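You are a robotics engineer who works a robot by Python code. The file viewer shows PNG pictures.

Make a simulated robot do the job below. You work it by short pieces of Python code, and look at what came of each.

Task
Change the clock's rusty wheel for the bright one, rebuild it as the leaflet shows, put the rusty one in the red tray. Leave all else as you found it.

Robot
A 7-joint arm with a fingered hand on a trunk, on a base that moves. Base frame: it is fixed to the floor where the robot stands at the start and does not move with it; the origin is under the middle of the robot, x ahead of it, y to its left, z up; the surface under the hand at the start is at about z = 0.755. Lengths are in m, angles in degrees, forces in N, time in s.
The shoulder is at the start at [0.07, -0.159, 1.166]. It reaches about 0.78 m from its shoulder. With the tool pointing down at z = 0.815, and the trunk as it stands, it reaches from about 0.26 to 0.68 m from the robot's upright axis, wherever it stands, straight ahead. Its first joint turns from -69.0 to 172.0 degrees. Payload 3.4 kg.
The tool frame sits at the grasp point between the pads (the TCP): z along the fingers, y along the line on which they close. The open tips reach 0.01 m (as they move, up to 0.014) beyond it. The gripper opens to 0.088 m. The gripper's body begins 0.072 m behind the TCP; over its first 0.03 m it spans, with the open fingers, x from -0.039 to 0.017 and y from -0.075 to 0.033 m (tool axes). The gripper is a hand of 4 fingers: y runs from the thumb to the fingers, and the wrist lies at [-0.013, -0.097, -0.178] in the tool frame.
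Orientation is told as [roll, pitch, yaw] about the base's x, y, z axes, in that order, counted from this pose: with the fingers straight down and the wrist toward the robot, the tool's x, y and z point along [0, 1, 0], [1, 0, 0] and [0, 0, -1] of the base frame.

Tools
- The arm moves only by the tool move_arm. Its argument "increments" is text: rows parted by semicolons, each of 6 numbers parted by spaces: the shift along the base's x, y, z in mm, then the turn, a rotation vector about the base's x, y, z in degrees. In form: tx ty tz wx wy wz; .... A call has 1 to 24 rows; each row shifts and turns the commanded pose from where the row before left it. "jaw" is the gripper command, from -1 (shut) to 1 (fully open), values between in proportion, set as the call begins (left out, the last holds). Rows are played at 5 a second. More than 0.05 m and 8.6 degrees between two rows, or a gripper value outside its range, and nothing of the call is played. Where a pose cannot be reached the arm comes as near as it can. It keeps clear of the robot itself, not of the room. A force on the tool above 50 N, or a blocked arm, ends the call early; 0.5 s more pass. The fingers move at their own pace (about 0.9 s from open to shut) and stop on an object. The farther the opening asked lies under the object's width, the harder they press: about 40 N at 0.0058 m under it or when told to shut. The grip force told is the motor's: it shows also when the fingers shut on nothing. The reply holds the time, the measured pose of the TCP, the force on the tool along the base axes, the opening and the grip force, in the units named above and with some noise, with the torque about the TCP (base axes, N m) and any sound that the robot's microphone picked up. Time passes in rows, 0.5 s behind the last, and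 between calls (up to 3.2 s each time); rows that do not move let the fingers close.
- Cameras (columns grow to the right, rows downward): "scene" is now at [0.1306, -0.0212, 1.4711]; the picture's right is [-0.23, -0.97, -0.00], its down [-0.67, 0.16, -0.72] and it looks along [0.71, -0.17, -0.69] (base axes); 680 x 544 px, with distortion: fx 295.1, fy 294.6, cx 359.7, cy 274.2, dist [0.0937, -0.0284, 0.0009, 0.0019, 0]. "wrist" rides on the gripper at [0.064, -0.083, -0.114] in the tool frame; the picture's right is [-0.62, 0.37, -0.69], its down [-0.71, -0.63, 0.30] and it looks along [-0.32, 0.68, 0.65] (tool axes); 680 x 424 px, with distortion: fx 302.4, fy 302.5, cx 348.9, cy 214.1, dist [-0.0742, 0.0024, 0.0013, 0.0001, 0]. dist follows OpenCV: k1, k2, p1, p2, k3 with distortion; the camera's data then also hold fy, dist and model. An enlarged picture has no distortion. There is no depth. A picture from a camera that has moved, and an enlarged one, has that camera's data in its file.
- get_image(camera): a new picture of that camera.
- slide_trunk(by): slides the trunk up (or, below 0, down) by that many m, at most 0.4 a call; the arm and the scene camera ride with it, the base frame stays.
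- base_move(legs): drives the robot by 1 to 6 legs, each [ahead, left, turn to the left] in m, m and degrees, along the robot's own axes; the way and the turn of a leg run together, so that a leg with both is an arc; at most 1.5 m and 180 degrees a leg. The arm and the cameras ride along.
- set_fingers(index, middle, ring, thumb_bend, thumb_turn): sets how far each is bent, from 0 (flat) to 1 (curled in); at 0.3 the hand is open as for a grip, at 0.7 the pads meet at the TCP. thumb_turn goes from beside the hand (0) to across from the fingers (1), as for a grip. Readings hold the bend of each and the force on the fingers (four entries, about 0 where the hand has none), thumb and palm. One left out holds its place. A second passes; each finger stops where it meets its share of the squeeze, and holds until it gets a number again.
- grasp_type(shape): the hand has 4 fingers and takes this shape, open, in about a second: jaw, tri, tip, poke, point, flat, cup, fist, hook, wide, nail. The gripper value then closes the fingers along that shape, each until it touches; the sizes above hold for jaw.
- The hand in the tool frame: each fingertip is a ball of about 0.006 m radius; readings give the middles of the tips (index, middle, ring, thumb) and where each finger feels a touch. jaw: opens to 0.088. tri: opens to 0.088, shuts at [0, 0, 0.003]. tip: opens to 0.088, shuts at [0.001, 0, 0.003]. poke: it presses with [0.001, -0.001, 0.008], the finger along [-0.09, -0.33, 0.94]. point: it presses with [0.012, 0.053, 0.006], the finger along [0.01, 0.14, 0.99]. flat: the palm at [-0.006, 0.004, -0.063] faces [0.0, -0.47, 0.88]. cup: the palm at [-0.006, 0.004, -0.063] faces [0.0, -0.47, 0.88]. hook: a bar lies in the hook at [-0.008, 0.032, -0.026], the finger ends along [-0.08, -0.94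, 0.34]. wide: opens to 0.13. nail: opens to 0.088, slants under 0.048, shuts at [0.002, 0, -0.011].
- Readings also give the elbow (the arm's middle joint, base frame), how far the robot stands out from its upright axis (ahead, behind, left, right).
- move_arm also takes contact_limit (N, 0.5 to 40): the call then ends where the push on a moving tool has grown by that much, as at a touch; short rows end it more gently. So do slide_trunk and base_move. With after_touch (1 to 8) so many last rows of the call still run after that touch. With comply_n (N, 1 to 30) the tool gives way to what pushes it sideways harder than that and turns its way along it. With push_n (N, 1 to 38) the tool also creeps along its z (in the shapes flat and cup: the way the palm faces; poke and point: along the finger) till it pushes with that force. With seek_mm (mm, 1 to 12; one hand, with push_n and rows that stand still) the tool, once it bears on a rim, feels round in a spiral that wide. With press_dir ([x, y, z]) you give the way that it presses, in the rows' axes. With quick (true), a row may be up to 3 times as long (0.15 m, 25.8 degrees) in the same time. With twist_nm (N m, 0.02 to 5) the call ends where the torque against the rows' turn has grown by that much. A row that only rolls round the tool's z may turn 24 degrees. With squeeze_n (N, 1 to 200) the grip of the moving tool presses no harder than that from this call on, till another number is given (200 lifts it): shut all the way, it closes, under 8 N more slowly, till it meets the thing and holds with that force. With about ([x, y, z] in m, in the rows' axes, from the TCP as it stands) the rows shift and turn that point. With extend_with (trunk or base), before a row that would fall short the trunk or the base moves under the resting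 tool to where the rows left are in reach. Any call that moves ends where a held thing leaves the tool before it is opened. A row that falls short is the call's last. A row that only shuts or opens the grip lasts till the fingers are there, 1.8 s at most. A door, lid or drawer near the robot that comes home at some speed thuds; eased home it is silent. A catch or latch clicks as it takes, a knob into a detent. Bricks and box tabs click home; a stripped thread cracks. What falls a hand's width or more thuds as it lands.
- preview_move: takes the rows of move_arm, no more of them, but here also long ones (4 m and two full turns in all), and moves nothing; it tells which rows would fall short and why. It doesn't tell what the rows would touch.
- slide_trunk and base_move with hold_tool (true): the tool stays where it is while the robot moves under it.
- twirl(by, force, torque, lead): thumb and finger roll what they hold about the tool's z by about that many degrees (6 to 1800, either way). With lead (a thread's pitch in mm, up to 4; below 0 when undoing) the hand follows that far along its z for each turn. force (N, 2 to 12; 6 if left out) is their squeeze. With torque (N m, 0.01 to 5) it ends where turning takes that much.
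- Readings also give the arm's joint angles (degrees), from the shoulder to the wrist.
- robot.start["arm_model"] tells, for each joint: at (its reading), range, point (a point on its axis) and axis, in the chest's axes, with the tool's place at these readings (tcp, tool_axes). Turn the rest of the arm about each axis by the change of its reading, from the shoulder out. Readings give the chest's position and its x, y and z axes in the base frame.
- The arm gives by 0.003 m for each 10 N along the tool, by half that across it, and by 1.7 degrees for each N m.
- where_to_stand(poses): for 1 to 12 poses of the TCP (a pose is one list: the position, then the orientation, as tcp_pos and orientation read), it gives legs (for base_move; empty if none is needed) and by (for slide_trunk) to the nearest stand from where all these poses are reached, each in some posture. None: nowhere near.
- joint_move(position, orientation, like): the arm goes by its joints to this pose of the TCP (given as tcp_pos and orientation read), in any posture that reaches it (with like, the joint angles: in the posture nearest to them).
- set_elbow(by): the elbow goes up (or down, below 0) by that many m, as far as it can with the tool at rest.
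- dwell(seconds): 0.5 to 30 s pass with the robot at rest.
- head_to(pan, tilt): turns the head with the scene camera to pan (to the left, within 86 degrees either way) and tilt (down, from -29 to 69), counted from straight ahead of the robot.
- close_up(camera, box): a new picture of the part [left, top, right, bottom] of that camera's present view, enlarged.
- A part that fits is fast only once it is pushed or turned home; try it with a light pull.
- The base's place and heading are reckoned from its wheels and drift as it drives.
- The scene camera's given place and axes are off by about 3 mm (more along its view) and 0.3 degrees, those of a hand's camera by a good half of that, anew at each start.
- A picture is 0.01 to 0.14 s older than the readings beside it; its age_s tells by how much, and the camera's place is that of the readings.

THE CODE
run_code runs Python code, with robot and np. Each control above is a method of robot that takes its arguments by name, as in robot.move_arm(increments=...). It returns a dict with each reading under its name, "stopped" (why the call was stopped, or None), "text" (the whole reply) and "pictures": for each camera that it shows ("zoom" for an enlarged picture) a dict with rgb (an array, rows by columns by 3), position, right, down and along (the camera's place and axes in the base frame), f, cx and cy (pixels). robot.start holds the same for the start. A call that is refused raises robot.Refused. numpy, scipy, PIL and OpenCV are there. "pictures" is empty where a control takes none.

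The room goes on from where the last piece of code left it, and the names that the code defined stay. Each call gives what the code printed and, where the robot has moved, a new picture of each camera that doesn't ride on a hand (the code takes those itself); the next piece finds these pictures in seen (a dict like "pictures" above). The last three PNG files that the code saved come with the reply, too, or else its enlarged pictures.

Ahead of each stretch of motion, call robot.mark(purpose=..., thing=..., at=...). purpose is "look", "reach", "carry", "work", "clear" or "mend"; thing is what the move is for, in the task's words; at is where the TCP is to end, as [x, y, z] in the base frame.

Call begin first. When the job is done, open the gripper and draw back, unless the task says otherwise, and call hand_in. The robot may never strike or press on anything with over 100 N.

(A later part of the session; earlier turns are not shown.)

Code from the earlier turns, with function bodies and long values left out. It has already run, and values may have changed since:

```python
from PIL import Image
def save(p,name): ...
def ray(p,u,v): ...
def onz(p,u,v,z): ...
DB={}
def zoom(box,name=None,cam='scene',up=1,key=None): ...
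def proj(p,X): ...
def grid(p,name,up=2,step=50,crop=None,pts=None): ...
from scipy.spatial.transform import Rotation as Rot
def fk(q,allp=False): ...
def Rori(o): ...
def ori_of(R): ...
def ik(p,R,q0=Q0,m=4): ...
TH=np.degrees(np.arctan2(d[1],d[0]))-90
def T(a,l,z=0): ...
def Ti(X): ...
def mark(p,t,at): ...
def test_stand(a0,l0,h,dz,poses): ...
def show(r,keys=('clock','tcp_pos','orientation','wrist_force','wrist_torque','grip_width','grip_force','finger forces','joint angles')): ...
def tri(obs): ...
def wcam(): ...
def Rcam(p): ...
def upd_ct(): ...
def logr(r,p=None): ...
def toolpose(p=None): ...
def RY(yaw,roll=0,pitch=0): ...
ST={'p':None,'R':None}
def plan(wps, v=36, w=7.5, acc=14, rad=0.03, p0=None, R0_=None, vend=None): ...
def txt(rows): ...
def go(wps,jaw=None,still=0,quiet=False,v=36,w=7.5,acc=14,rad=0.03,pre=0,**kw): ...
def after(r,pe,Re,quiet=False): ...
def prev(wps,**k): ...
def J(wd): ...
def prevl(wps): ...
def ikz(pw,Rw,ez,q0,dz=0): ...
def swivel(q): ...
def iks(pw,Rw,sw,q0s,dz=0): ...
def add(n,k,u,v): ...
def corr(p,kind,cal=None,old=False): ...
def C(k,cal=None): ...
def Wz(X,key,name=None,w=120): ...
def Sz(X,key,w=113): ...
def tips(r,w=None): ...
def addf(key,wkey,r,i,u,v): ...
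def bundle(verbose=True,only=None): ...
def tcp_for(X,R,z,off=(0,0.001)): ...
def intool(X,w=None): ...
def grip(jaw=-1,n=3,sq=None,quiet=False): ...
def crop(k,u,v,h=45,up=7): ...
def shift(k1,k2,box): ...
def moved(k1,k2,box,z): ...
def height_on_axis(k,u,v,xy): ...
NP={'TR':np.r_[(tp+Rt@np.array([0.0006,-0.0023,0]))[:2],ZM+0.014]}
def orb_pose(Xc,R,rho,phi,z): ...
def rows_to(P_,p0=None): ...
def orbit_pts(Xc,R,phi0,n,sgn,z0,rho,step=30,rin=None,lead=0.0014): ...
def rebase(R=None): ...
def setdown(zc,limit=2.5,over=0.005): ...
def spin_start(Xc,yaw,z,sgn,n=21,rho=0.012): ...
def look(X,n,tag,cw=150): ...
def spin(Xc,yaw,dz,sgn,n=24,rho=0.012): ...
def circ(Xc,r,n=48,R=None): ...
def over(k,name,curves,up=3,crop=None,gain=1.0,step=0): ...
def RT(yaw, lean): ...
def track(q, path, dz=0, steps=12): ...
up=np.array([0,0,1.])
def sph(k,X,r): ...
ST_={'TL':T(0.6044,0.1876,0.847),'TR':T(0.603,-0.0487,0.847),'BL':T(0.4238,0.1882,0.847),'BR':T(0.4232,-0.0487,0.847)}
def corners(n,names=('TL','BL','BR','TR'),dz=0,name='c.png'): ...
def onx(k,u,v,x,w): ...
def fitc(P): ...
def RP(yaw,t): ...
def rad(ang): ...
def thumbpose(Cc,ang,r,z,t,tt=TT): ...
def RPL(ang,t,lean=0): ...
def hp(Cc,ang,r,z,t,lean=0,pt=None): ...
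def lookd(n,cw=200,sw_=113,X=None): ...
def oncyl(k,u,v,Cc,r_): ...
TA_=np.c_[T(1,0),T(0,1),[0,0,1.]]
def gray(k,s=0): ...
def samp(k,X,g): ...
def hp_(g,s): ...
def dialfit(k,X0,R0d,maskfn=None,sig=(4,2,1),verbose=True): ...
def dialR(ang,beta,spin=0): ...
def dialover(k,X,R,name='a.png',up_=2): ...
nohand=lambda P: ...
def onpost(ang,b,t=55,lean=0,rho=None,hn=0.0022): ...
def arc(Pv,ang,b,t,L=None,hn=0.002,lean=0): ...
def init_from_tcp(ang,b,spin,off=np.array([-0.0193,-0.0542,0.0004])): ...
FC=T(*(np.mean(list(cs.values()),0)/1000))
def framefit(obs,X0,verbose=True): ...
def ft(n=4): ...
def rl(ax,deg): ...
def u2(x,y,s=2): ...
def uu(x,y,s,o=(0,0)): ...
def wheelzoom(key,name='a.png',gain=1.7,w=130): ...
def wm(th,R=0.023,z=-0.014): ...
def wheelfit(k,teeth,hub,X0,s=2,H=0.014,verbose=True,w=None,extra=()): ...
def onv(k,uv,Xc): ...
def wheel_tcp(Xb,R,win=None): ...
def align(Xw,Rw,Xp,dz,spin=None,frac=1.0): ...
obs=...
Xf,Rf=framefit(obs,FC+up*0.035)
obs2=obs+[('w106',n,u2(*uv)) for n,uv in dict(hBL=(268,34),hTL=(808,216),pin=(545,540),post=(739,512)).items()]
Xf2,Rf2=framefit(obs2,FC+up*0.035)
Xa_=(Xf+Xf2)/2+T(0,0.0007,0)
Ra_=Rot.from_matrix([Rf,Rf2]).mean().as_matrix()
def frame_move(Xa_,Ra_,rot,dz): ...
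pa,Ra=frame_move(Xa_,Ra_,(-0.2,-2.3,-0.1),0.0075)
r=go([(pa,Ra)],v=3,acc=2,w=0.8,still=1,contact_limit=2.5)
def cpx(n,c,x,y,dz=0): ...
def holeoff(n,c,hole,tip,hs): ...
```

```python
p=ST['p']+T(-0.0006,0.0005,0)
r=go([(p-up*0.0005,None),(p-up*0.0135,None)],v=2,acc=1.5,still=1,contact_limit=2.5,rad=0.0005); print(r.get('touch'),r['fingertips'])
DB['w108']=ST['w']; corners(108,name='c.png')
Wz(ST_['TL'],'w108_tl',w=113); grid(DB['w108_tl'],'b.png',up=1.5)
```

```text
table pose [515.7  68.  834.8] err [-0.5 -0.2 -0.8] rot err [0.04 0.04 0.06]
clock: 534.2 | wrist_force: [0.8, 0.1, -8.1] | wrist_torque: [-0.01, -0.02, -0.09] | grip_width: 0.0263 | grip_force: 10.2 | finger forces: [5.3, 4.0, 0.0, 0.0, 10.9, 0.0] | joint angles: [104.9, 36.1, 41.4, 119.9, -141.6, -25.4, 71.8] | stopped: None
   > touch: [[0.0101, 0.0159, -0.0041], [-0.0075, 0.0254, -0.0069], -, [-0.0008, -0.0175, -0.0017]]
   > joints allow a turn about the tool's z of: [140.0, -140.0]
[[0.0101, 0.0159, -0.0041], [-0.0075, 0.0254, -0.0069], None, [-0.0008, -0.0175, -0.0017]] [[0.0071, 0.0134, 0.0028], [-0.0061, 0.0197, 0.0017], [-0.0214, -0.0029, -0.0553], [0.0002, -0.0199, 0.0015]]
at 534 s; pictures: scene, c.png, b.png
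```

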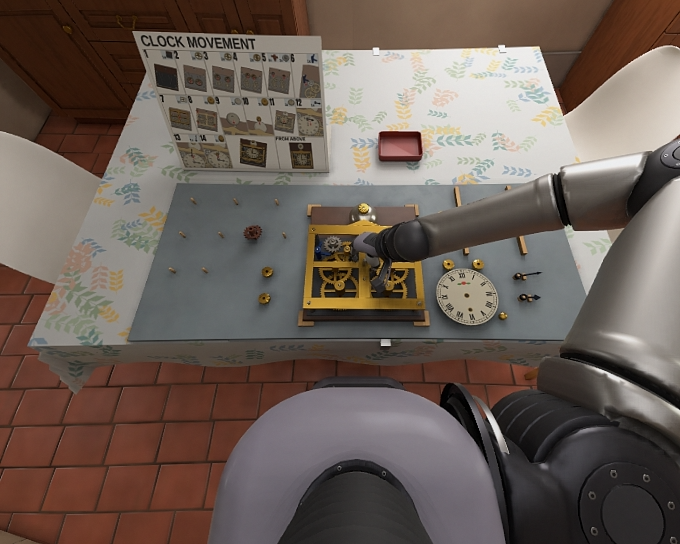

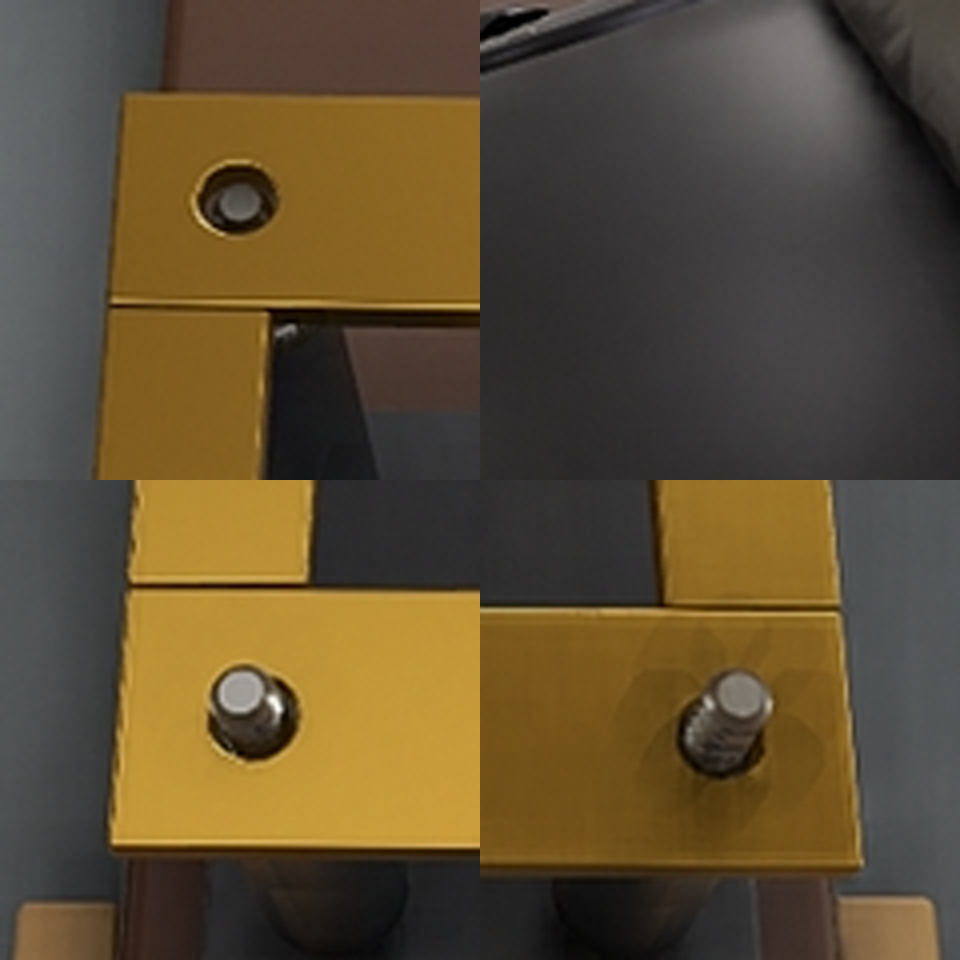

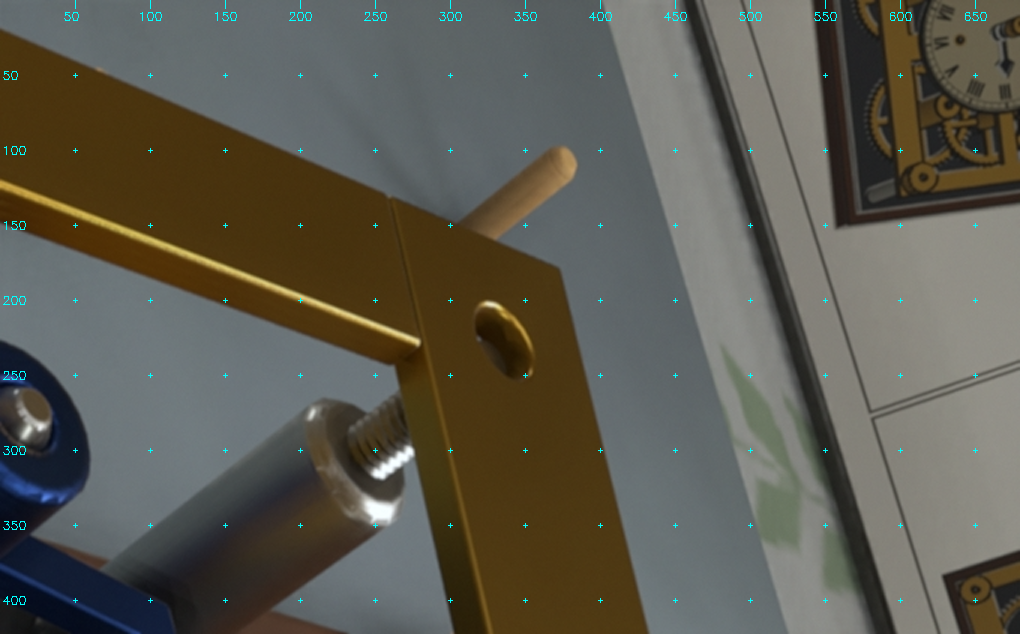

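```python
r=go([(ST['p']+T(0.0003,0,-0.0085),rl(up,-0.8)@ST['R'])],v=2,acc=1.5,still=2,contact_limit=8.5); print(r.get('touch'),r['fingertips'])
DB['w109']=ST['w']; corners(109,name='c.png')
Wz(ST_['TL'],'w109_tl',w=113); grid(DB['w109_tl'],'b.png',up=1.5)
```

```text
table pose [515.7  69.  827.2] err [-0.8  0.8  0.1] rot err [-0.15 -0.08  0.07]
clock: 536.2 | wrist_force: [0.3, -1.0, -5.9] | wrist_torque: [-0.04, 0.11, 0.04] | grip_width: 0.0264 | grip_force: 9.8 | finger forces: [5.5, 5.1, 0.0, 0.0, 9.8, 0.0] | joint angles: [103.0, 36.2, 42.2, 119.4, -143.2, -26.6, 72.9] | stopped: None
   > mean force: [-0.06, 0.26, -5.72]
   > touch: [[0.0104, 0.0151, -0.0033], [-0.0081, 0.0271, -0.0057], -, [-0.0004, -0.0181, -0.0019]]
   > joints allow a turn about the tool's z of: [140.0, -140.0]
[[0.0104, 0.0151, -0.0033], [-0.0081, 0.0271, -0.0057], None, [-0.0004, -0.0181, -0.0019]] [[0.0072, 0.0133, 0.0025], [-0.0073, 0.0208, 0.0029], [-0.0214, -0.0029, -0.0553], [-0.0014, -0.019, 0.0015]]
at 536 s; pictures: scene, c.png, b.png
```

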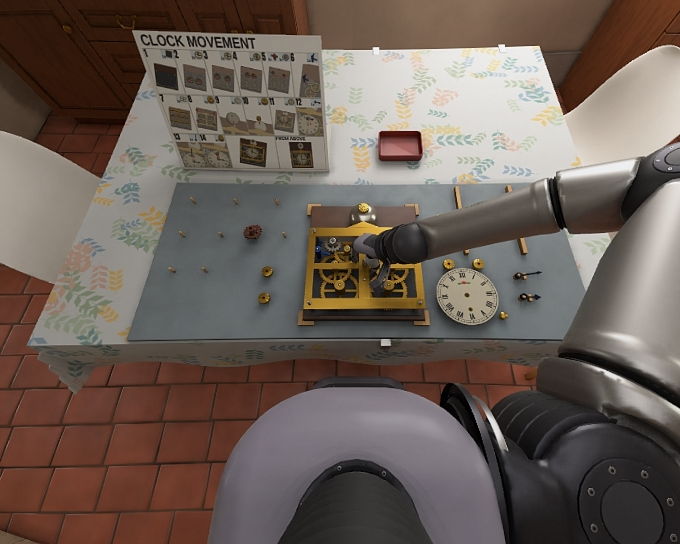

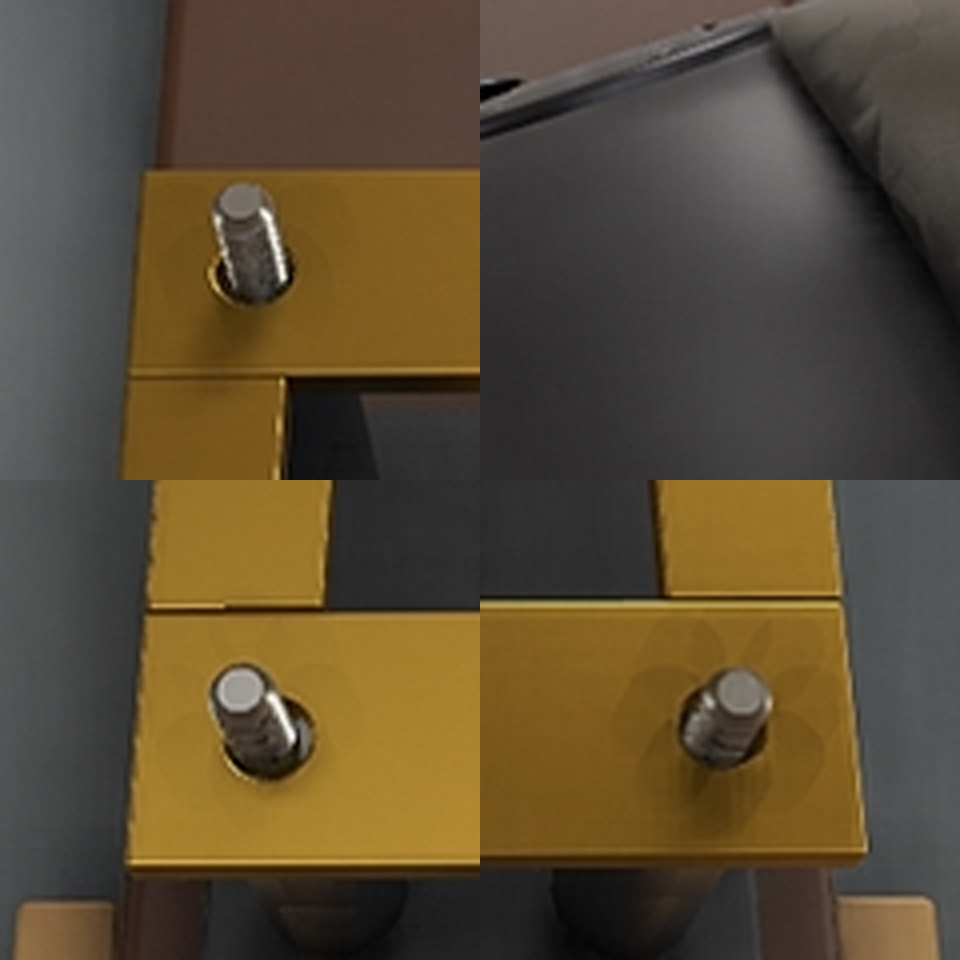

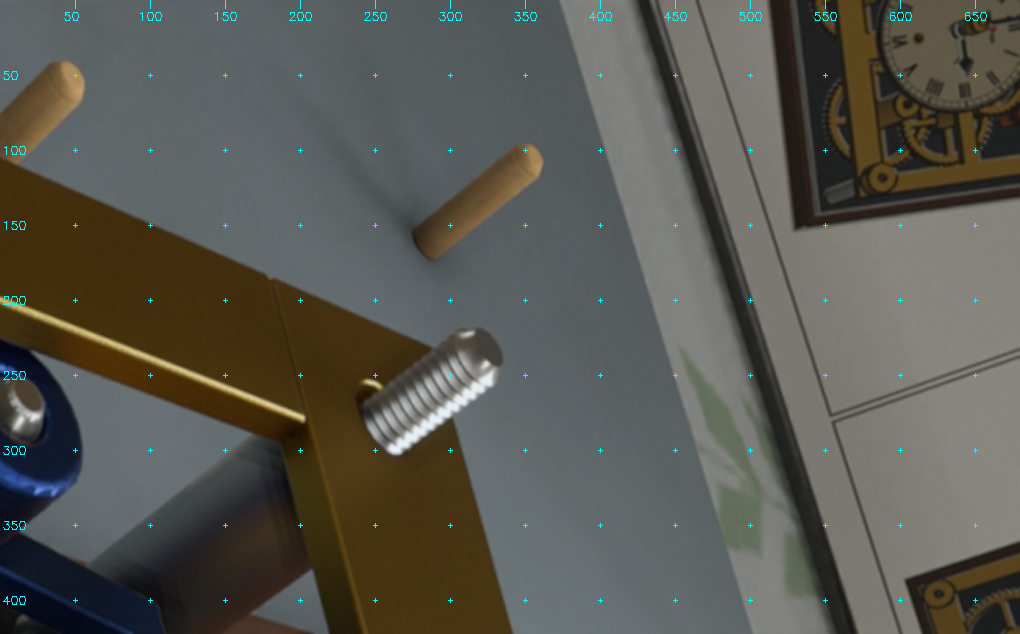

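```python
def fmt(v):
    try:
        a=np.array(v,float)
        return (Ti(a)*1000).round(1) if a.shape==(3,) else a.round(4)
    except Exception: return v
for nm in ['NP','PICK','XP','IDX']:
    v=globals()[nm]; print(nm, {k:fmt(x) for k,x in v.items()} if isinstance(v,dict) else v)
print(list(DB.keys()))
zoom([190,88,246,136],'a.png',up=1.6)
```

```text
NP {'TR': array([ 541.5, -213.3,  782. ]), 'BR': array([ 545.1, -140.4,  782. ]), 'TL': array([523.4, 306.3, 782. ]), 'BL': array([455.3, 304.3, 782. ]), 'cap': array([ 415. , -247.4,  781.3])}
PICK {'TR': {'cmd': array([ 0.58468695, -0.16094219,  0.845     ]), 'pose': (array([ 0.58387027, -0.15996692,  0.84604764]), array([[-8.58831817e-01,  5.12252353e-01,  2.33155536e-03],
       [ 5.12257488e-01,  8.58826354e-01,  3.09179733e-03],
       [-4.18620732e-04,  3.84969061e-03, -9.99992502e-01]])), 'r': {'stopped': None, 'text': "clock: 12.3\ntcp_pos: [0.5859, -0.1609, 0.8451]\norientation: [0.0, -0.1, 59.1]\nwrist_force: [1.1, 0.7, 0.0]\nmean force: [0.48, 0.65, 0.31]\nwrist_torque: [0.01, -0.02, -0.02]\ngrip_width: 0.0172\ngrip_force: 12.0\nshape: tri\nbend: [0.61, 0.63, 1.0, 0.61, 1.0]\nfinger forces: [6.8, 6.1, 0.0, 0.0, 10.6, 0.0]\nfingertips: [[0.0079, 0.0154, 0.0038], [-0.0084, 0.0136, 0.0037], [-0.0212, -0.0061, -0.0516], [-0.0003, -0.0161, 0.0032]]\ntouch: [[0.0058, 0.0122, 0.0038], [-0.0064, 0.0108, 0.0029], -, [0.0001, -0.0122, 0.0022]]\njoint angles: [105.0, 47.0, 40.9, 93.8, -34.8, -26.0, -68.0]\nelbow: [0.3254, -0.3324, 1.2016]\njoints allow a turn about the tool's z of: [100.0, -140.0]\ntrunk travel left (down, up): [-0.789, 0.051]\nrobot x, y, heading: [0.126, 0.0624, -11.0]\nstands out: [0.54, 0.251, 0.257, 0.429]\nchest position: [0.1249, 0.0609, 1.1677]\nchest axes: [[0.982, -0.1886, -0.0008], [0.1887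, 0.982, 0.0011], [0.0006, -0.0012, 1.0]]\nhead pan, tilt: [0.0, 66.0]", 'clock': 12.3, 'tcp_pos': [0.5859, -0.1609, 0.8451], 'orientation': [0.0, -0.1, 59.1], 'wrist_force': [1.1, 0.7, 0.0], 'mean force': [0.48, 0.65, 0.31], 'wrist_torque': [0.01, -0.02, -0.02], 'grip_width': 0.0172, 'grip_force': 12.0, 'shape': 'tri', 'bend': [0.61, 0.63, 1.0, 0.61, 1.0], 'finger forces': [6.8, 6.1, 0.0, 0.0, 10.6, 0.0], 'fingertips': [[0.0079, 0.0154, 0.0038], [-0.0084, 0.0136, 0.0037], [-0.0212, -0.0061, -0.0516], [-0.0003, -0.0161, 0.0032]], 'touch': [[0.0058, 0.0122, 0.0038], [-0.0064, 0.0108, 0.0029], None, [0.0001, -0.0122, 0.0022]], 'joint angles': [105.0, 47.0, 40.9, 93.8, -34.8, -26.0, -68.0], 'elbow': [0.3254, -0.3324, 1.2016], "joints allow a turn about the tool's z of": [100.0, -140.0], 'trunk travel left (down, up)': [-0.789, 0.051], 'robot x, y, heading': [0.126, 0.0624, -11.0], 'stands out': [0.54, 0.251, 0.257, 0.429], 'chest position': [0.1249, 0.0609, 1.1677], 'chest axes': [[0.982, -0.1886, -0.0008], [0.1887, 0.982, 0.0011], [0.0006, -0.0012, 1.0]], 'head pan, tilt': [0.0, 66.0], 'pictures': {}}}, 'F': {'cmd': array([ 0.51768781, -0.02833748,  0.8592    ]), 'pose': (array([ 0.51704906, -0.02737971,  0.85908247]), array([[-0.56381896,  0.82589614,  0.00193415],
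       [ 0.82589657,  0.56381121,  0.00343132],
       [ 0.00174342,  0.00353205, -0.99999224]]))}, 'M': {'cmd': array([ 0.51716536, -0.02746553,  0.8548    ]), 'pose': (array([ 0.51616062, -0.02809601,  0.85588862]), array([[-0.97329927,  0.2294971 ,  0.00442921],
       [ 0.22951776,  0.97329208,  0.00491171],
       [-0.00318369,  0.00579715, -0.99997813]]))}, 'min': (array([ 0.51249496, -0.29726757,  0.78328017]), -5), 'hour': (array([0.51341967, 0.06819583, 0.84849738]), 0), 'hour_rest': (array([ 0.45693608, -0.30095528,  0.78430376]), 0)}
XP [ 0.51716536 -0.02746553  0.86313849]
IDX [0.0003 0.0428 0.003 ]
['S0', 'W0', 's0_all', 's0_top', 's0_bl', 's0_br', 's0_tr', 's0_bright', 's0_rest', 's0_rails', 's0_tray', 'S1', 's1_all', 's1_top', 's1_bl', 's1_br', 's1_bright', 'S2', 's2_all', 's2_tl', 's2_tr', 's2_bl', 's2_br', 's2_bright', 's2_rest', 's2_rails', 's2_tray', 'w1', 'w1_br', 'w1_tr', 'w1_c', 's3_tl', 's3_tr', 's3_br', 's3_bl', 'w2_tr', 's4_tr', 'w2', 'w2_c', 'w2_f', 'w3', 'w3_tr', 's5_tr', 'w4_tr', 'w5_tr', 'w6_tr', 's6_tr', 'w7', 'w7_tr', 's7_tr', 's7_bl', 's7_br', 's7_bright', 'w8', 'w8_tr', 's8_tr', 'w9', 'w9_tr', 's9_tr', 'w10', 'w10_tr', 's10_tr', 'w11', 'w11_n', 's11_n', 's11_tr', 'w12', 'w12_n', 'w13', 'w13_br', 's13_br', 's13_pk', 'w14', 'w14_br', 's14_br', 'w15', 'w15_br', 's15_br', 'w16', 'w16_br', 's16_br', 'w17', 'w17_br', 's17_br', 'w18', 'w18_br', 's18_br', 'w19', 'w19_br', 's19_br', 'w20_n', 'w20', 'w21', 'w21_n', 'w22', 'w22_tl', 's22_tl', 's22_pk', 'w22_rusty', 'w23', 'w23_tl', 's23_tl', 'w24', 'w24_tl', 's24_tl', 'w25', 'w25_tl', 's25_tl', 'w26', 'w26_n', 'w27', 'w27_n', 'w28', 'w28_bl', 's28_bl', 'w29', 'w29_bl', 's29_bl', 'w30', 'w30_bl', 's30_bl', 'w31', 'w31_n', 'w32', 'w32_n', 'w33', 'w33_c', 's33_c', 's33_tl', 's33_tr', 's33_bl', 's33_br',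 's33_pkl', 's33_pkr', 'w34', 'w34_c', 's34_c', 'w35', 'w35_c', 's35_c', 's35_bl', 'w36', 'w36_n', 's36_c', 's36_h', 'w37', 'w37_n', 's37_n', 'w38', 'w38_c', 's38_c', 's38_h', 'w39', 'w39_c', 's39_c', 'w40_c', 'w41', 'w41_h', 's41_h', 's41_c', 'w42', 'w42_h', 's42_h', 'w43', 'w43_h', 's43_h', 'w44', 'w44_h', 's44_h', 's45', 's45_all', 's45_leaf', 's45_c', 'w46', 'w46_c', 's46_c', 's46_h', 'w47', 'w47_c', 's47_c', 'w48', 'w48_c', 's48_c', 's48_TL', 's48_BL', 's48_BR', 's48_TR', 'w49', 'w49_c', 's49_c', 'w50', 'w50_c', 's50_c', 's50_TL', 's50_BL', 's50_BR', 's50_TR', 'w51', 'w51_c', 's51_c', 's51_TL', 's51_BL', 's51_BR', 's51_TR', 'w52', 'w52_c', 'w53', 'w53_c', 's53_TL', 's53_BL', 's53_BR', 's53_TR', 'w54', 'w54_c', 'w55', 'w55_c', 'w56', 'w56_c', 's56_h', 'w57', 'w57_h', 's57_h', 'w58', 'w58_h', 's58_h', 's58_r', 's58_c', 'w59', 'w59_f', 's59_f', 'w60', 'w60_f', 's60_f', 'w61', 'w61_d', 's61_d', 'w62', 'w62_d', 's62_d', 'w63', 'w63_d', 's63_d', 'w64', 'w64_d', 's64_d', 'w65', 'w65_d', 's65_d', 'w66', 'w66_d', 's66_d', 'w67', 'w67_d', 's67_d', 'w68', 'w68_d', 's68_d', 'w69', 'w69_d', 's69_d', 'w70', 'w70_d', 's70_d', 's70_c', 'w71', 'w71_f', 's71_f', 'w72', 'w72_f', 's72_f', 's72_TL', 's72_BL', 's72_BR', 's72_TR', 'w73', 'w73_f', 's73_f', 's73_TL', 's73_BL', 's73_BR', 's73_TR', 'w74', 'w74_f', 's74_f', 's74_all', 'w75', 'w75_f', 's75_f', 's75_all', 'w76', 'w76_f', 's76_f', 's76_all', 'w77', 'w77_f', 's77_all', 'w78', 'w78_f', 's78_TL', 's78_BL', 's78_BR', 's78_TR', 'w79', 'w79_f', 's79_TL', 's79_BL', 's79_BR', 's79_TR', 's80_TL', 's80_BL', 's80_BR', 's80_TR', 's81_TL', 's81_BL', 's81_BR', 's81_TR', 's82_TL', 's82_BL', 's82_BR', 's82_TR', 's83_TL', 's83_BL', 's83_BR', 's83_TR', 's84_f', 's85_f', 's86_f', 's86_r', 's86_b', 'w87', 'w87_r', 's87_r', 'w87_st', 'w88', 'w88_r',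 's88_r', 'w89', 'w89_r', 's89_r', 'w90', 'w90_r', 's90_r', 'w91', 'w91_r', 's91_r', 'w91_w', 'w92_w', 's92_p', 'w92', 'w93_w', 'w93', 's93_p', 'w94_w', 'w94', 'w95_w', 'w95', 'w96', 'w96_w', 'w97_w', 'w97', 'w98_w', 'w98', 's98_p', 'w99_w', 'w99', 'w100_w', 'w100', 'w101_w', 'w101', 'w102_w', 'w102', 'w103', 's103_f', 's103_r', 'w103_f', 'w104', 'w104_f', 'w105', 's105_f', 'w106', 's106_f', 'w107', 's107_TL', 's107_BL', 's107_BR', 's107_TR', 's107_f', 'w107_bl', 'w107_tl', 'w108', 's108_TL', 's108_BL', 's108_BR', 's108_TR', 'w108_tl', 'w109', 's109_TL', 's109_BL', 's109_BR', 's109_TR', 'w109_tl']
at 536 s; pictures: a.png
```

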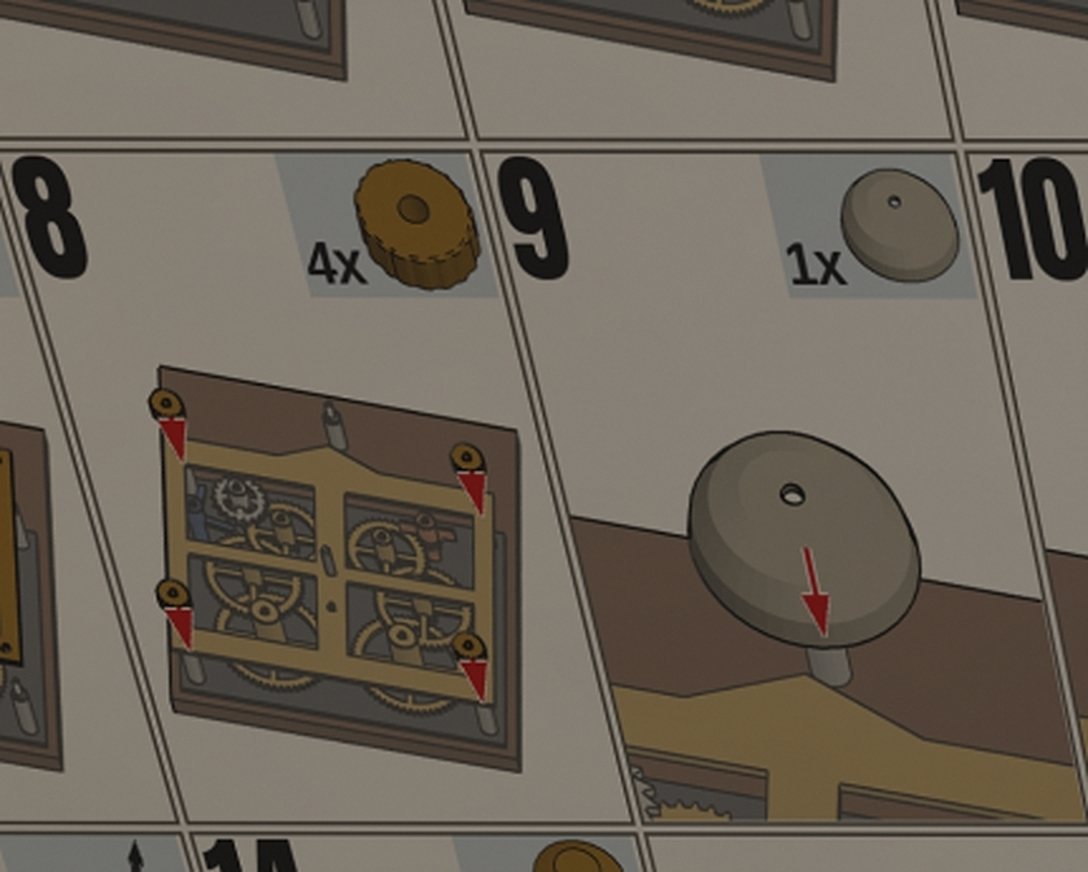

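```python
ims=[DB[k]['rgb'] for k in ('w28_bl','w29_bl','w30_bl','w31_n')]
Image.fromarray(np.vstack([np.hstack(ims[:2]),np.hstack(ims[2:])])).save('a.png')
for k in ('w19','w20','w25','w26','w28','w29','w30','w31','w32'):
    tp,Rt=toolpose(DB[k]); print(k,(Ti(tp)*1000).round(1),round(np.degrees(np.arctan2(Rt[1,1],Rt[0,1]))-TH,1))
Sz(T(0.489,0.305,0.78),'s109_pkl'); u,v=proj(C('s109_pkl'),T(0.489,0.305,0.78))[0]; o=(int(u)-120,int(v)-140); print(o)
grid(DB['s109_pkl'],'b.png',up=4,step=20,crop=(o[0],o[1],o[0]+240,o[1]+280),pts=proj(C('s109_pkl'),np.vstack([circ(NP['BL'],0.0125),circ(NP['TL'],0.0125)])))
```

```text
w19 [424.7 -49.5 849.3] 79.8
w20 [424.7 -49.3 864.1] 79.8
w25 [603.2 158.9 852.8] 87.6
w26 [602.8 187.  861.5] 87.7
w28 [422.9 168.8 860.6] 84.9
w29 [422.5 158.2 847.8] 84.8
w30 [420.9 157.5 852.3] 84.9
w31 [424.6 188.1 861.7] 84.9
w32 [455.4 305.3 778.7] 84.8
(199, 133)
at 536 s; pictures: a.png, b.png
```

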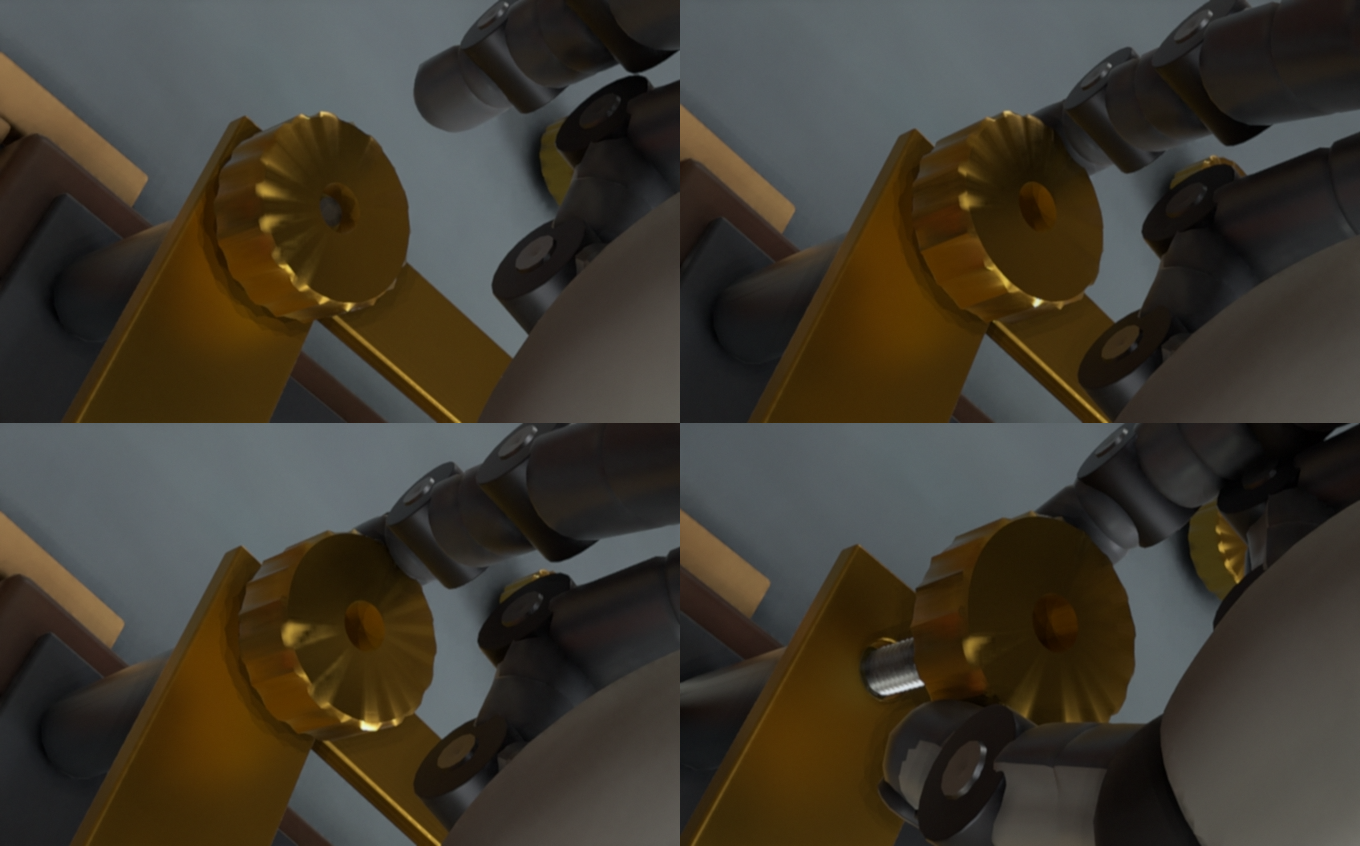

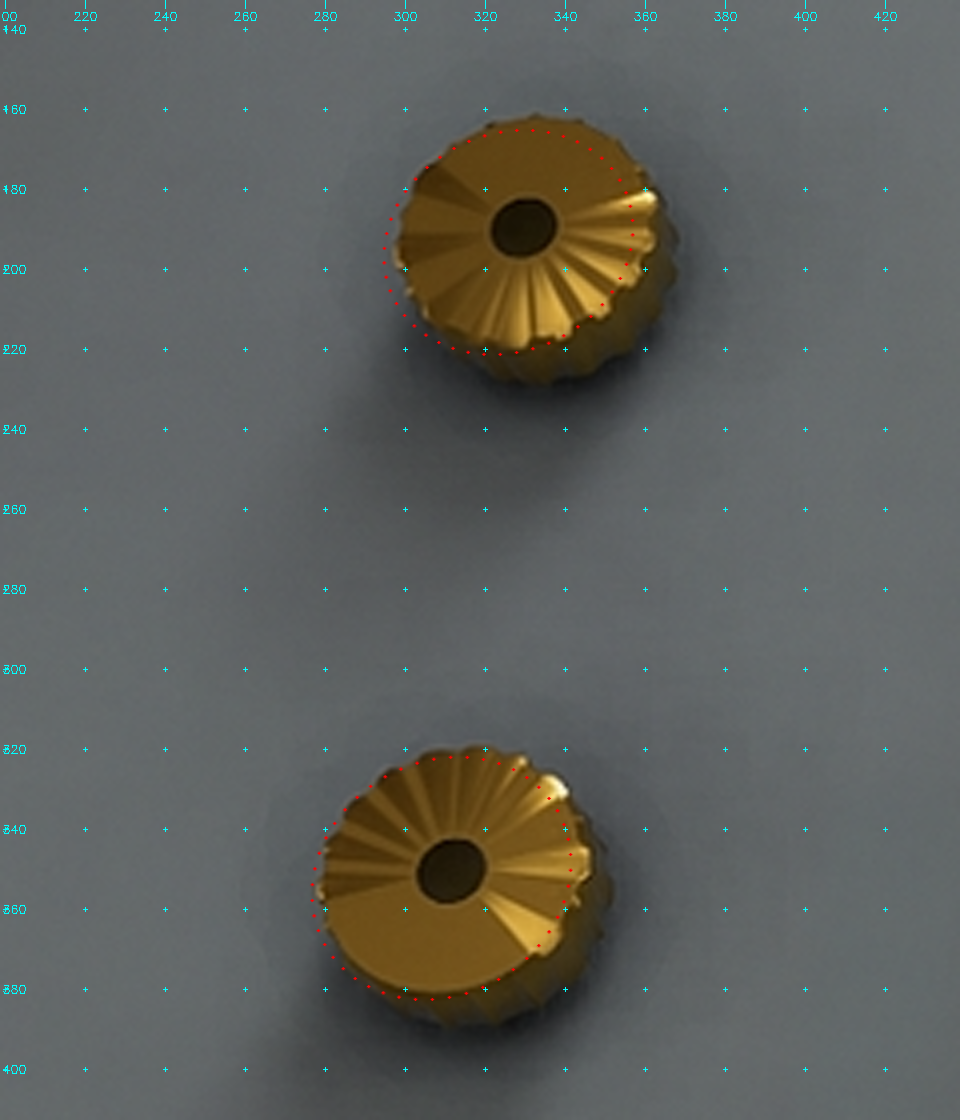

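```python
RN=RY(85); p=ST['p']; yy=ST['R'][:,1]
nb=NP['BL'].copy()
w1=[(p+yy*0.002+up*0.012,None),(p+yy*0.002+up*0.056,None)]
w2=[(T(0.465,0.27,0.885),RN),(np.r_[nb[:2],0.83],RN)]
print(prevl(w1+w2+[(np.r_[nb[:2],0.779],RN),(T(0.424,0.188,0.87),RN),(T(0.424,0.188,0.849),RN)]))
for o_ in track(np.array(ST['last']['joint angles']),[(a,ST['R'] if b is None else b) for a,b in w1+w2+[(np.r_[nb[:2],0.779],RN),(T(0.424,0.188,0.87),RN),(T(0.424,0.188,0.849),RY(0)),(T(0.424,0.188,0.849),RY(-40))]]): print(o_)
mark('clear','frame',p+up*0.056)
r=grip(J(0.048),3); print(r.get('touch'))
corners(110,name='c.png')
```

```text
every row is in reach
(array([ 106.,   36.,   42.,  121., -141.,  -26.,   72.]), np.float64(0.0), 57)
(array([ 117.,   35.,   39.,  125., -131.,  -24.,   69.]), np.float64(0.0), 53)
(array([116.,  -4.,  47., 105., -92.,  -6.,  27.]), np.float64(0.0), 41)
(array([ 101.,   -8.,   50.,   96., -111.,  -13.,   38.]), np.float64(0.0), 52)
(array([  91.,   -8.,   48.,   89., -119.,  -14.,   39.]), np.float64(0.0), 58)
(array([ 106.,   19.,   51.,  124., -126.,  -20.,   42.]), np.float64(0.0), 59)
(array([  73.,    8.,   72.,  123., -148., -101.,  118.]), np.float64(0.0), 97)
(array([  75.,   -4.,   73.,  108., -125., -114.,  155.]), np.float64(0.0), 94)
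table pose [516.   68.1 826.9] err [-0.5 -0.1 -0.2] rot err [-0.   -0.26 -0.04]
clock: 538.5 | wrist_force: [-0.4, 0.5, -0.1] | wrist_torque: [-0.02, -0.02, 0.0] | grip_width: 0.0492 | grip_force: 0.1 | finger forces: [0.0, 0.1, 0.0, 0.0, 0.0, 0.0] | joint angles: [102.6, 36.4, 42.5, 119.2, -143.6, -26.6, 73.0] | stopped: None
   > mean force: [0.06, -0.26, -0.68]
   > joints allow a turn about the tool's z of: [140.0, -140.0]
   tips [[0.0072, 0.0303, 0.0042], [-0.0071, 0.0301, 0.0029], [-0.0209, -0.0064, -0.0469], [0.0, -0.0312, 0.0023]]
None
at 538 s; pictures: scene, c.png
```

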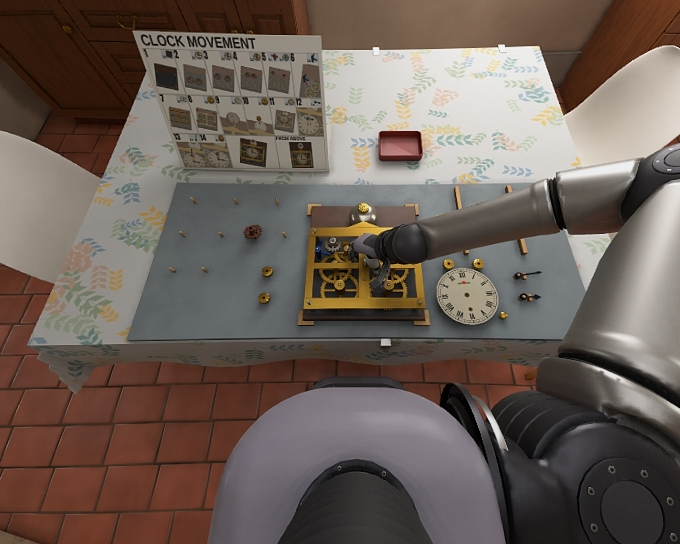

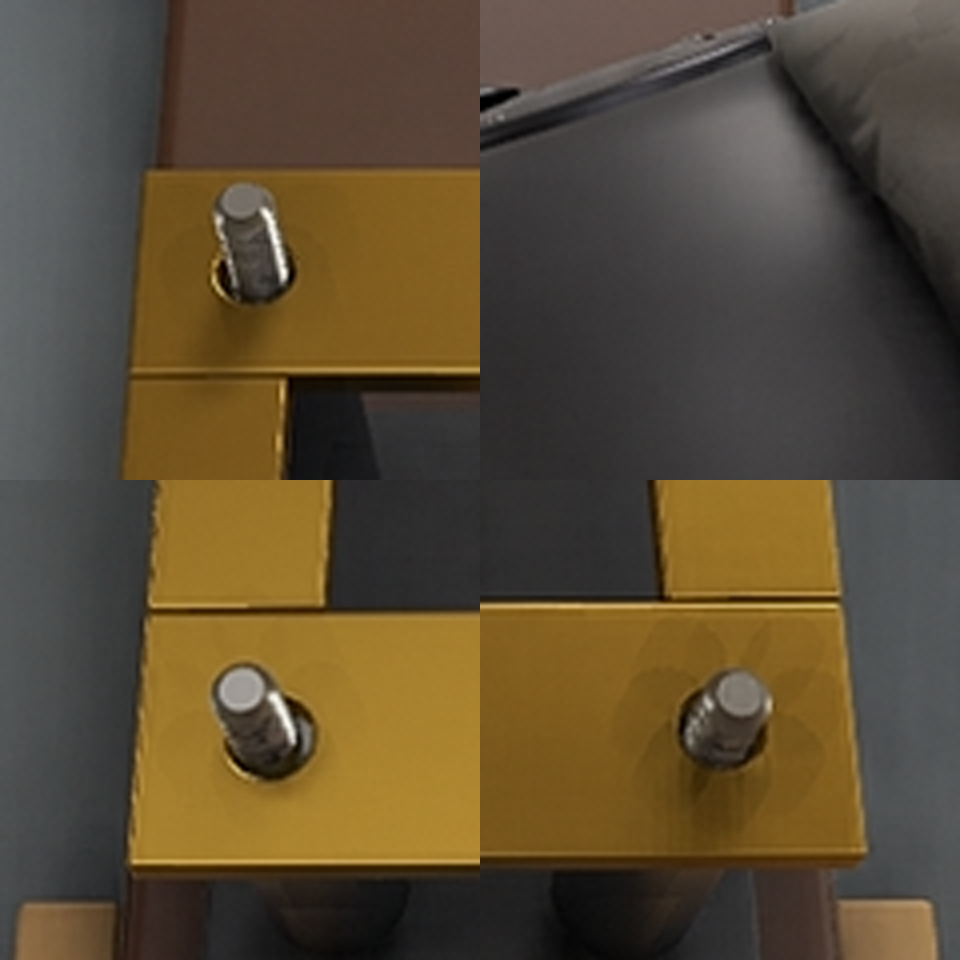

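```python
r=go(w1,v=16,acc=6,rad=0.004,quiet=True); print(r['stopped'],r['finger forces'])
mark('reach','frame nut',np.r_[nb[:2],0.779])
r=go(w2,v=40,acc=14,quiet=True); print(r['stopped'],r['joint angles'])
r=robot.grasp_type(shape='tip')
r=go([(np.r_[nb[:2],0.797],RN)],jaw=J(0.042),v=10,acc=5,still=1); print(r['fingertips'])
def nutzoom(n,X,name='a.png',gain=1.4,w=140,pts=None):
    DB['w%d'%n]=ST['w']; k='w%d_n'%n; Wz(X,k,w=w); p=dict(DB[k]); p['rgb']=np.clip(255*(p['rgb']/255.)**(1/gain),0,255).astype(np.uint8)
    grid(p,name,up=1.5,step=0,pts=None if pts is None else proj(C(k),pts))
nutzoom(111,nb,pts=np.vstack([circ(nb,0.0125),nb,tips(r)]))
Sz(ST_['TR'],'s111_TR'); u,v=proj(C('s111_TR'),ST_['TR'])[0]; grid(DB['s111_TR'],'b.png',up=3,step=0,crop=(int(u)-80,int(v)-60,int(u)+80,int(v)+80))
```

```text
None [0.0, 0.1, 0.0, 0.0, 0.0, 0.1]
None [106.2, -13.4, 43.9, 95.1, -122.3, -6.5, 56.9]
table pose [455.7 305.4 796.1] err [ 0.5  1.1 -0.9] rot err [-0.08 -0.08  0.02]
clock: 545.9 | wrist_force: [0.5, 0.0, -0.1] | wrist_torque: [-0.01, 0.02, -0.03] | grip_width: 0.0416 | grip_force: 0.1 | finger forces: [0.1, 0.0, 0.0, 0.0, 0.0, 0.1] | joint angles: [99.4, -13.3, 42.8, 91.2, -128.7, -7.6, 58.7] | stopped: None
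   > joints allow a turn about the tool's z of: [100.0, -40.0]
[[-0.0008, 0.027, 0.0033], [-0.0073, -0.003, -0.0386], [-0.0209, -0.0064, -0.0469], [-0.0002, -0.0268, 0.0019]]
at 546 s; pictures: scene, a.png, b.png
```

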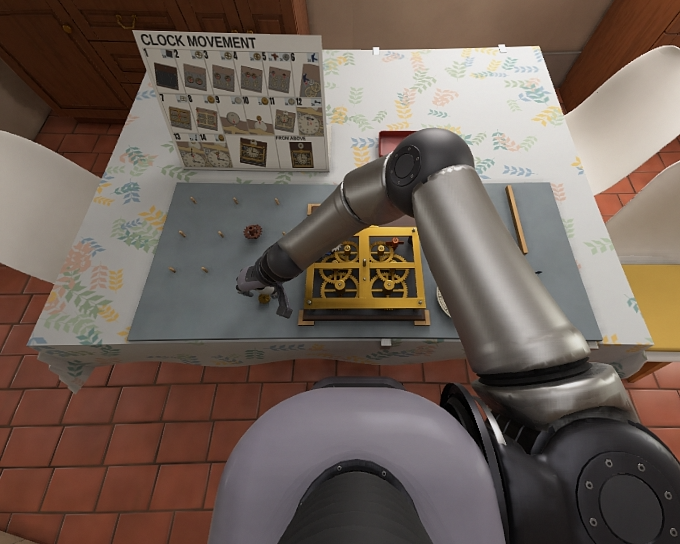

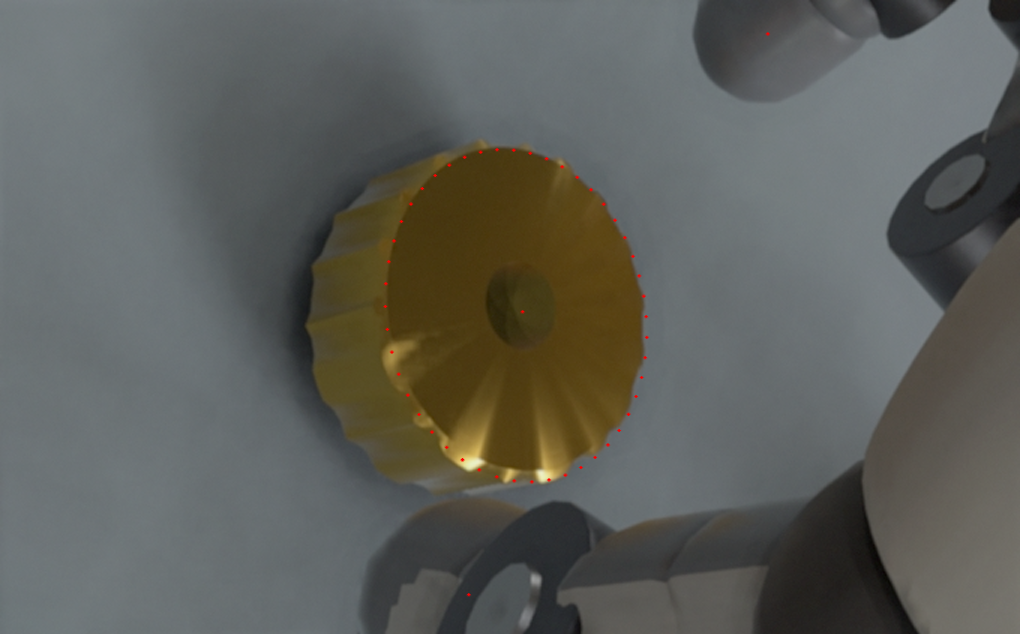

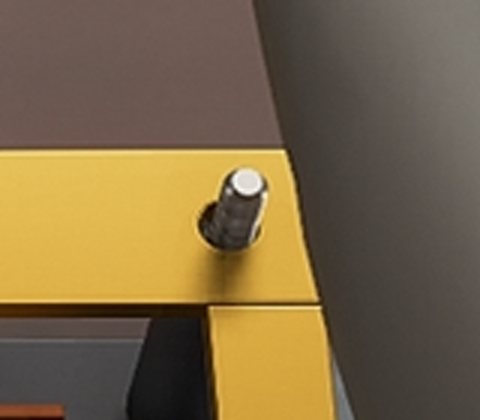

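```python
def picknut(hole_uv,n,ztop=0.782,zt=0.7793):
    X=onz(C('w%d_n'%n),*u2(*hole_uv,1.5),ztop); tp,Rt=toolpose(ST['w']); d=X-tp-Rt@np.array([-0.0003,0,0]); d[2]=zt-tp[2]; print('nut',(Ti(X)*1000).round(1),'move',(Ti(d)*1000).round(1))
    r=go([(ST['p']+d*[1,1,0.45],None),(ST['p']+d,None)],v=5,acc=4,contact_limit=3,rad=0.003,quiet=True); print(r['stopped'],r['wrist_force'])
    r=grip(-1,4,7); return r
r=picknut((520,305),111)
nutzoom(112,nb,name='b.png')
```

```text
nut [454.9 304.6 782. ] move [ -1.2  -0.7 -16.8]
None [0.1, 0.2, 0.3]
table pose [454.3 305.1 779.9] err [ 0.2  1.6 -0.3] rot err [-0.08 -0.1   0.05]
clock: 549.5 | wrist_force: [-0.4, 0.1, 0.5] | wrist_torque: [-0.01, -0.01, -0.03] | grip_width: 0.0193 | grip_force: 6.6 | finger forces: [6.4, 0.1, 0.0, 0.0, 6.3, 0.1] | joint angles: [95.4, -12.9, 42.7, 89.0, -130.4, -8.5, 57.5] | stopped: None
   > mean force: [-0.04, 0.16, -0.03]
   > touch: [[0.0007, 0.0117, 0.0036], -, -, [0.0, -0.0128, 0.0015]]
   > joints allow a turn about the tool's z of: [100.0, -10.0]
   tips [[0.0, 0.016, 0.0037], [-0.0076, -0.0029, -0.047], [-0.0215, -0.0059, -0.0515], [-0.0006, -0.0166, 0.0028]]
at 550 s; pictures: scene, b.png
```

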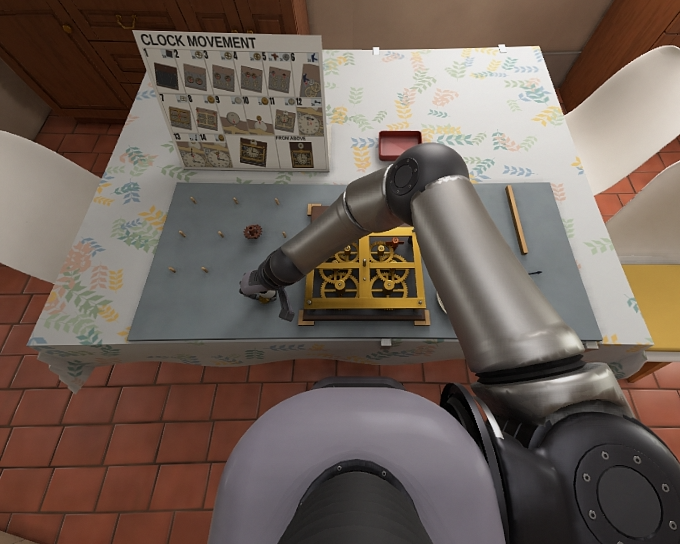

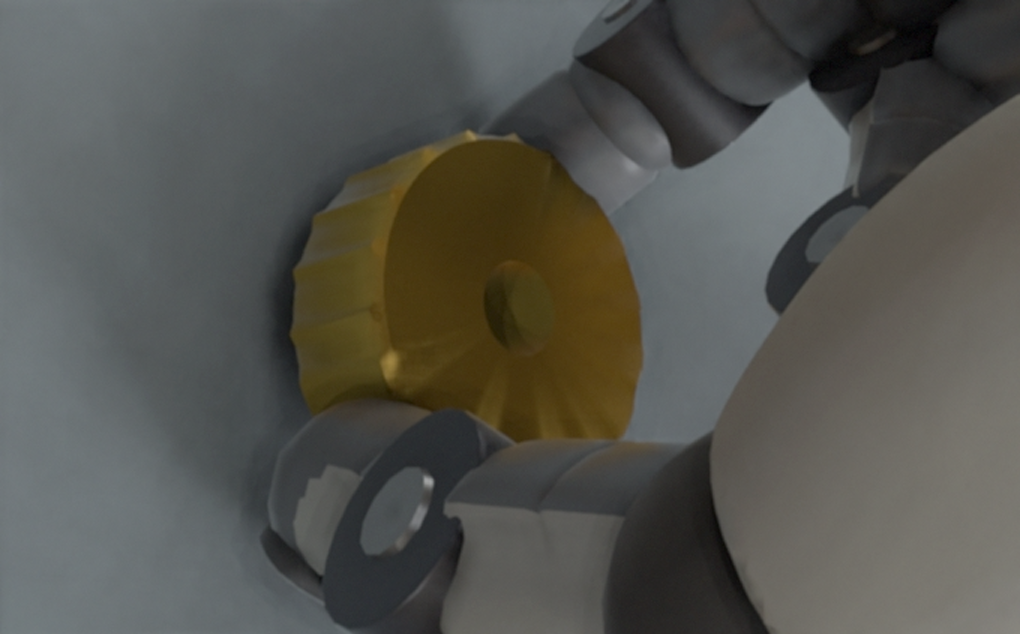

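```python
def nut_in(n,hole_uv,ztop):
    X=onz(C('w%d_n'%n),*u2(*hole_uv,1.5),ztop); tp,Rt=toolpose(DB['w%d'%n]); v=Rt.T@(X-tp); print('nut top in tool',(v*1000).round(2)); return v
NIN=nut_in(112,(520,307),0.782)
sb=ST_['BL']; mark('carry','frame nut',np.r_[sb[:2],0.8515])
ph=sb+up*0.0175-RN@NIN-T(0.0003,0.001,0)
wps=[(ST['p']+up*0.06+T(0,-0.005,0),None),(ph+up*0.016+T(0.005,0.03,0),None),(ph+up*0.008,None),(ph,None)]
r=go(wps,v=26,acc=10,rad=0.02,still=1)
nutzoom(113,sb+up*0.01,pts=np.vstack([sb,circ(sb-up*0.0117,0.003,n=16)]))
```

```text
nut top in tool [-1.06 -0.14 -2.13]
table pose [424.  187.  862.8] err [ 1.6 -0.4  0.4] rot err [-0.05 -0.09  0.02]
clock: 551.9 | wrist_force: [0.1, -0.1, 0.1] | wrist_torque: [0.0, -0.03, -0.03] | grip_width: 0.0189 | grip_force: 7.1 | finger forces: [6.1, 0.1, 0.0, 0.0, 6.1, 0.0] | joint angles: [109.1, 13.9, 45.5, 122.9, -138.9, -15.9, 57.6] | stopped: None
   > touch: [[0.0005, 0.011, 0.003], -, -, [-0.0009, -0.0126, 0.0027]]
   > joints allow a turn about the tool's z of: [140.0, -70.0]
at 552 s; pictures: scene, a.png
```

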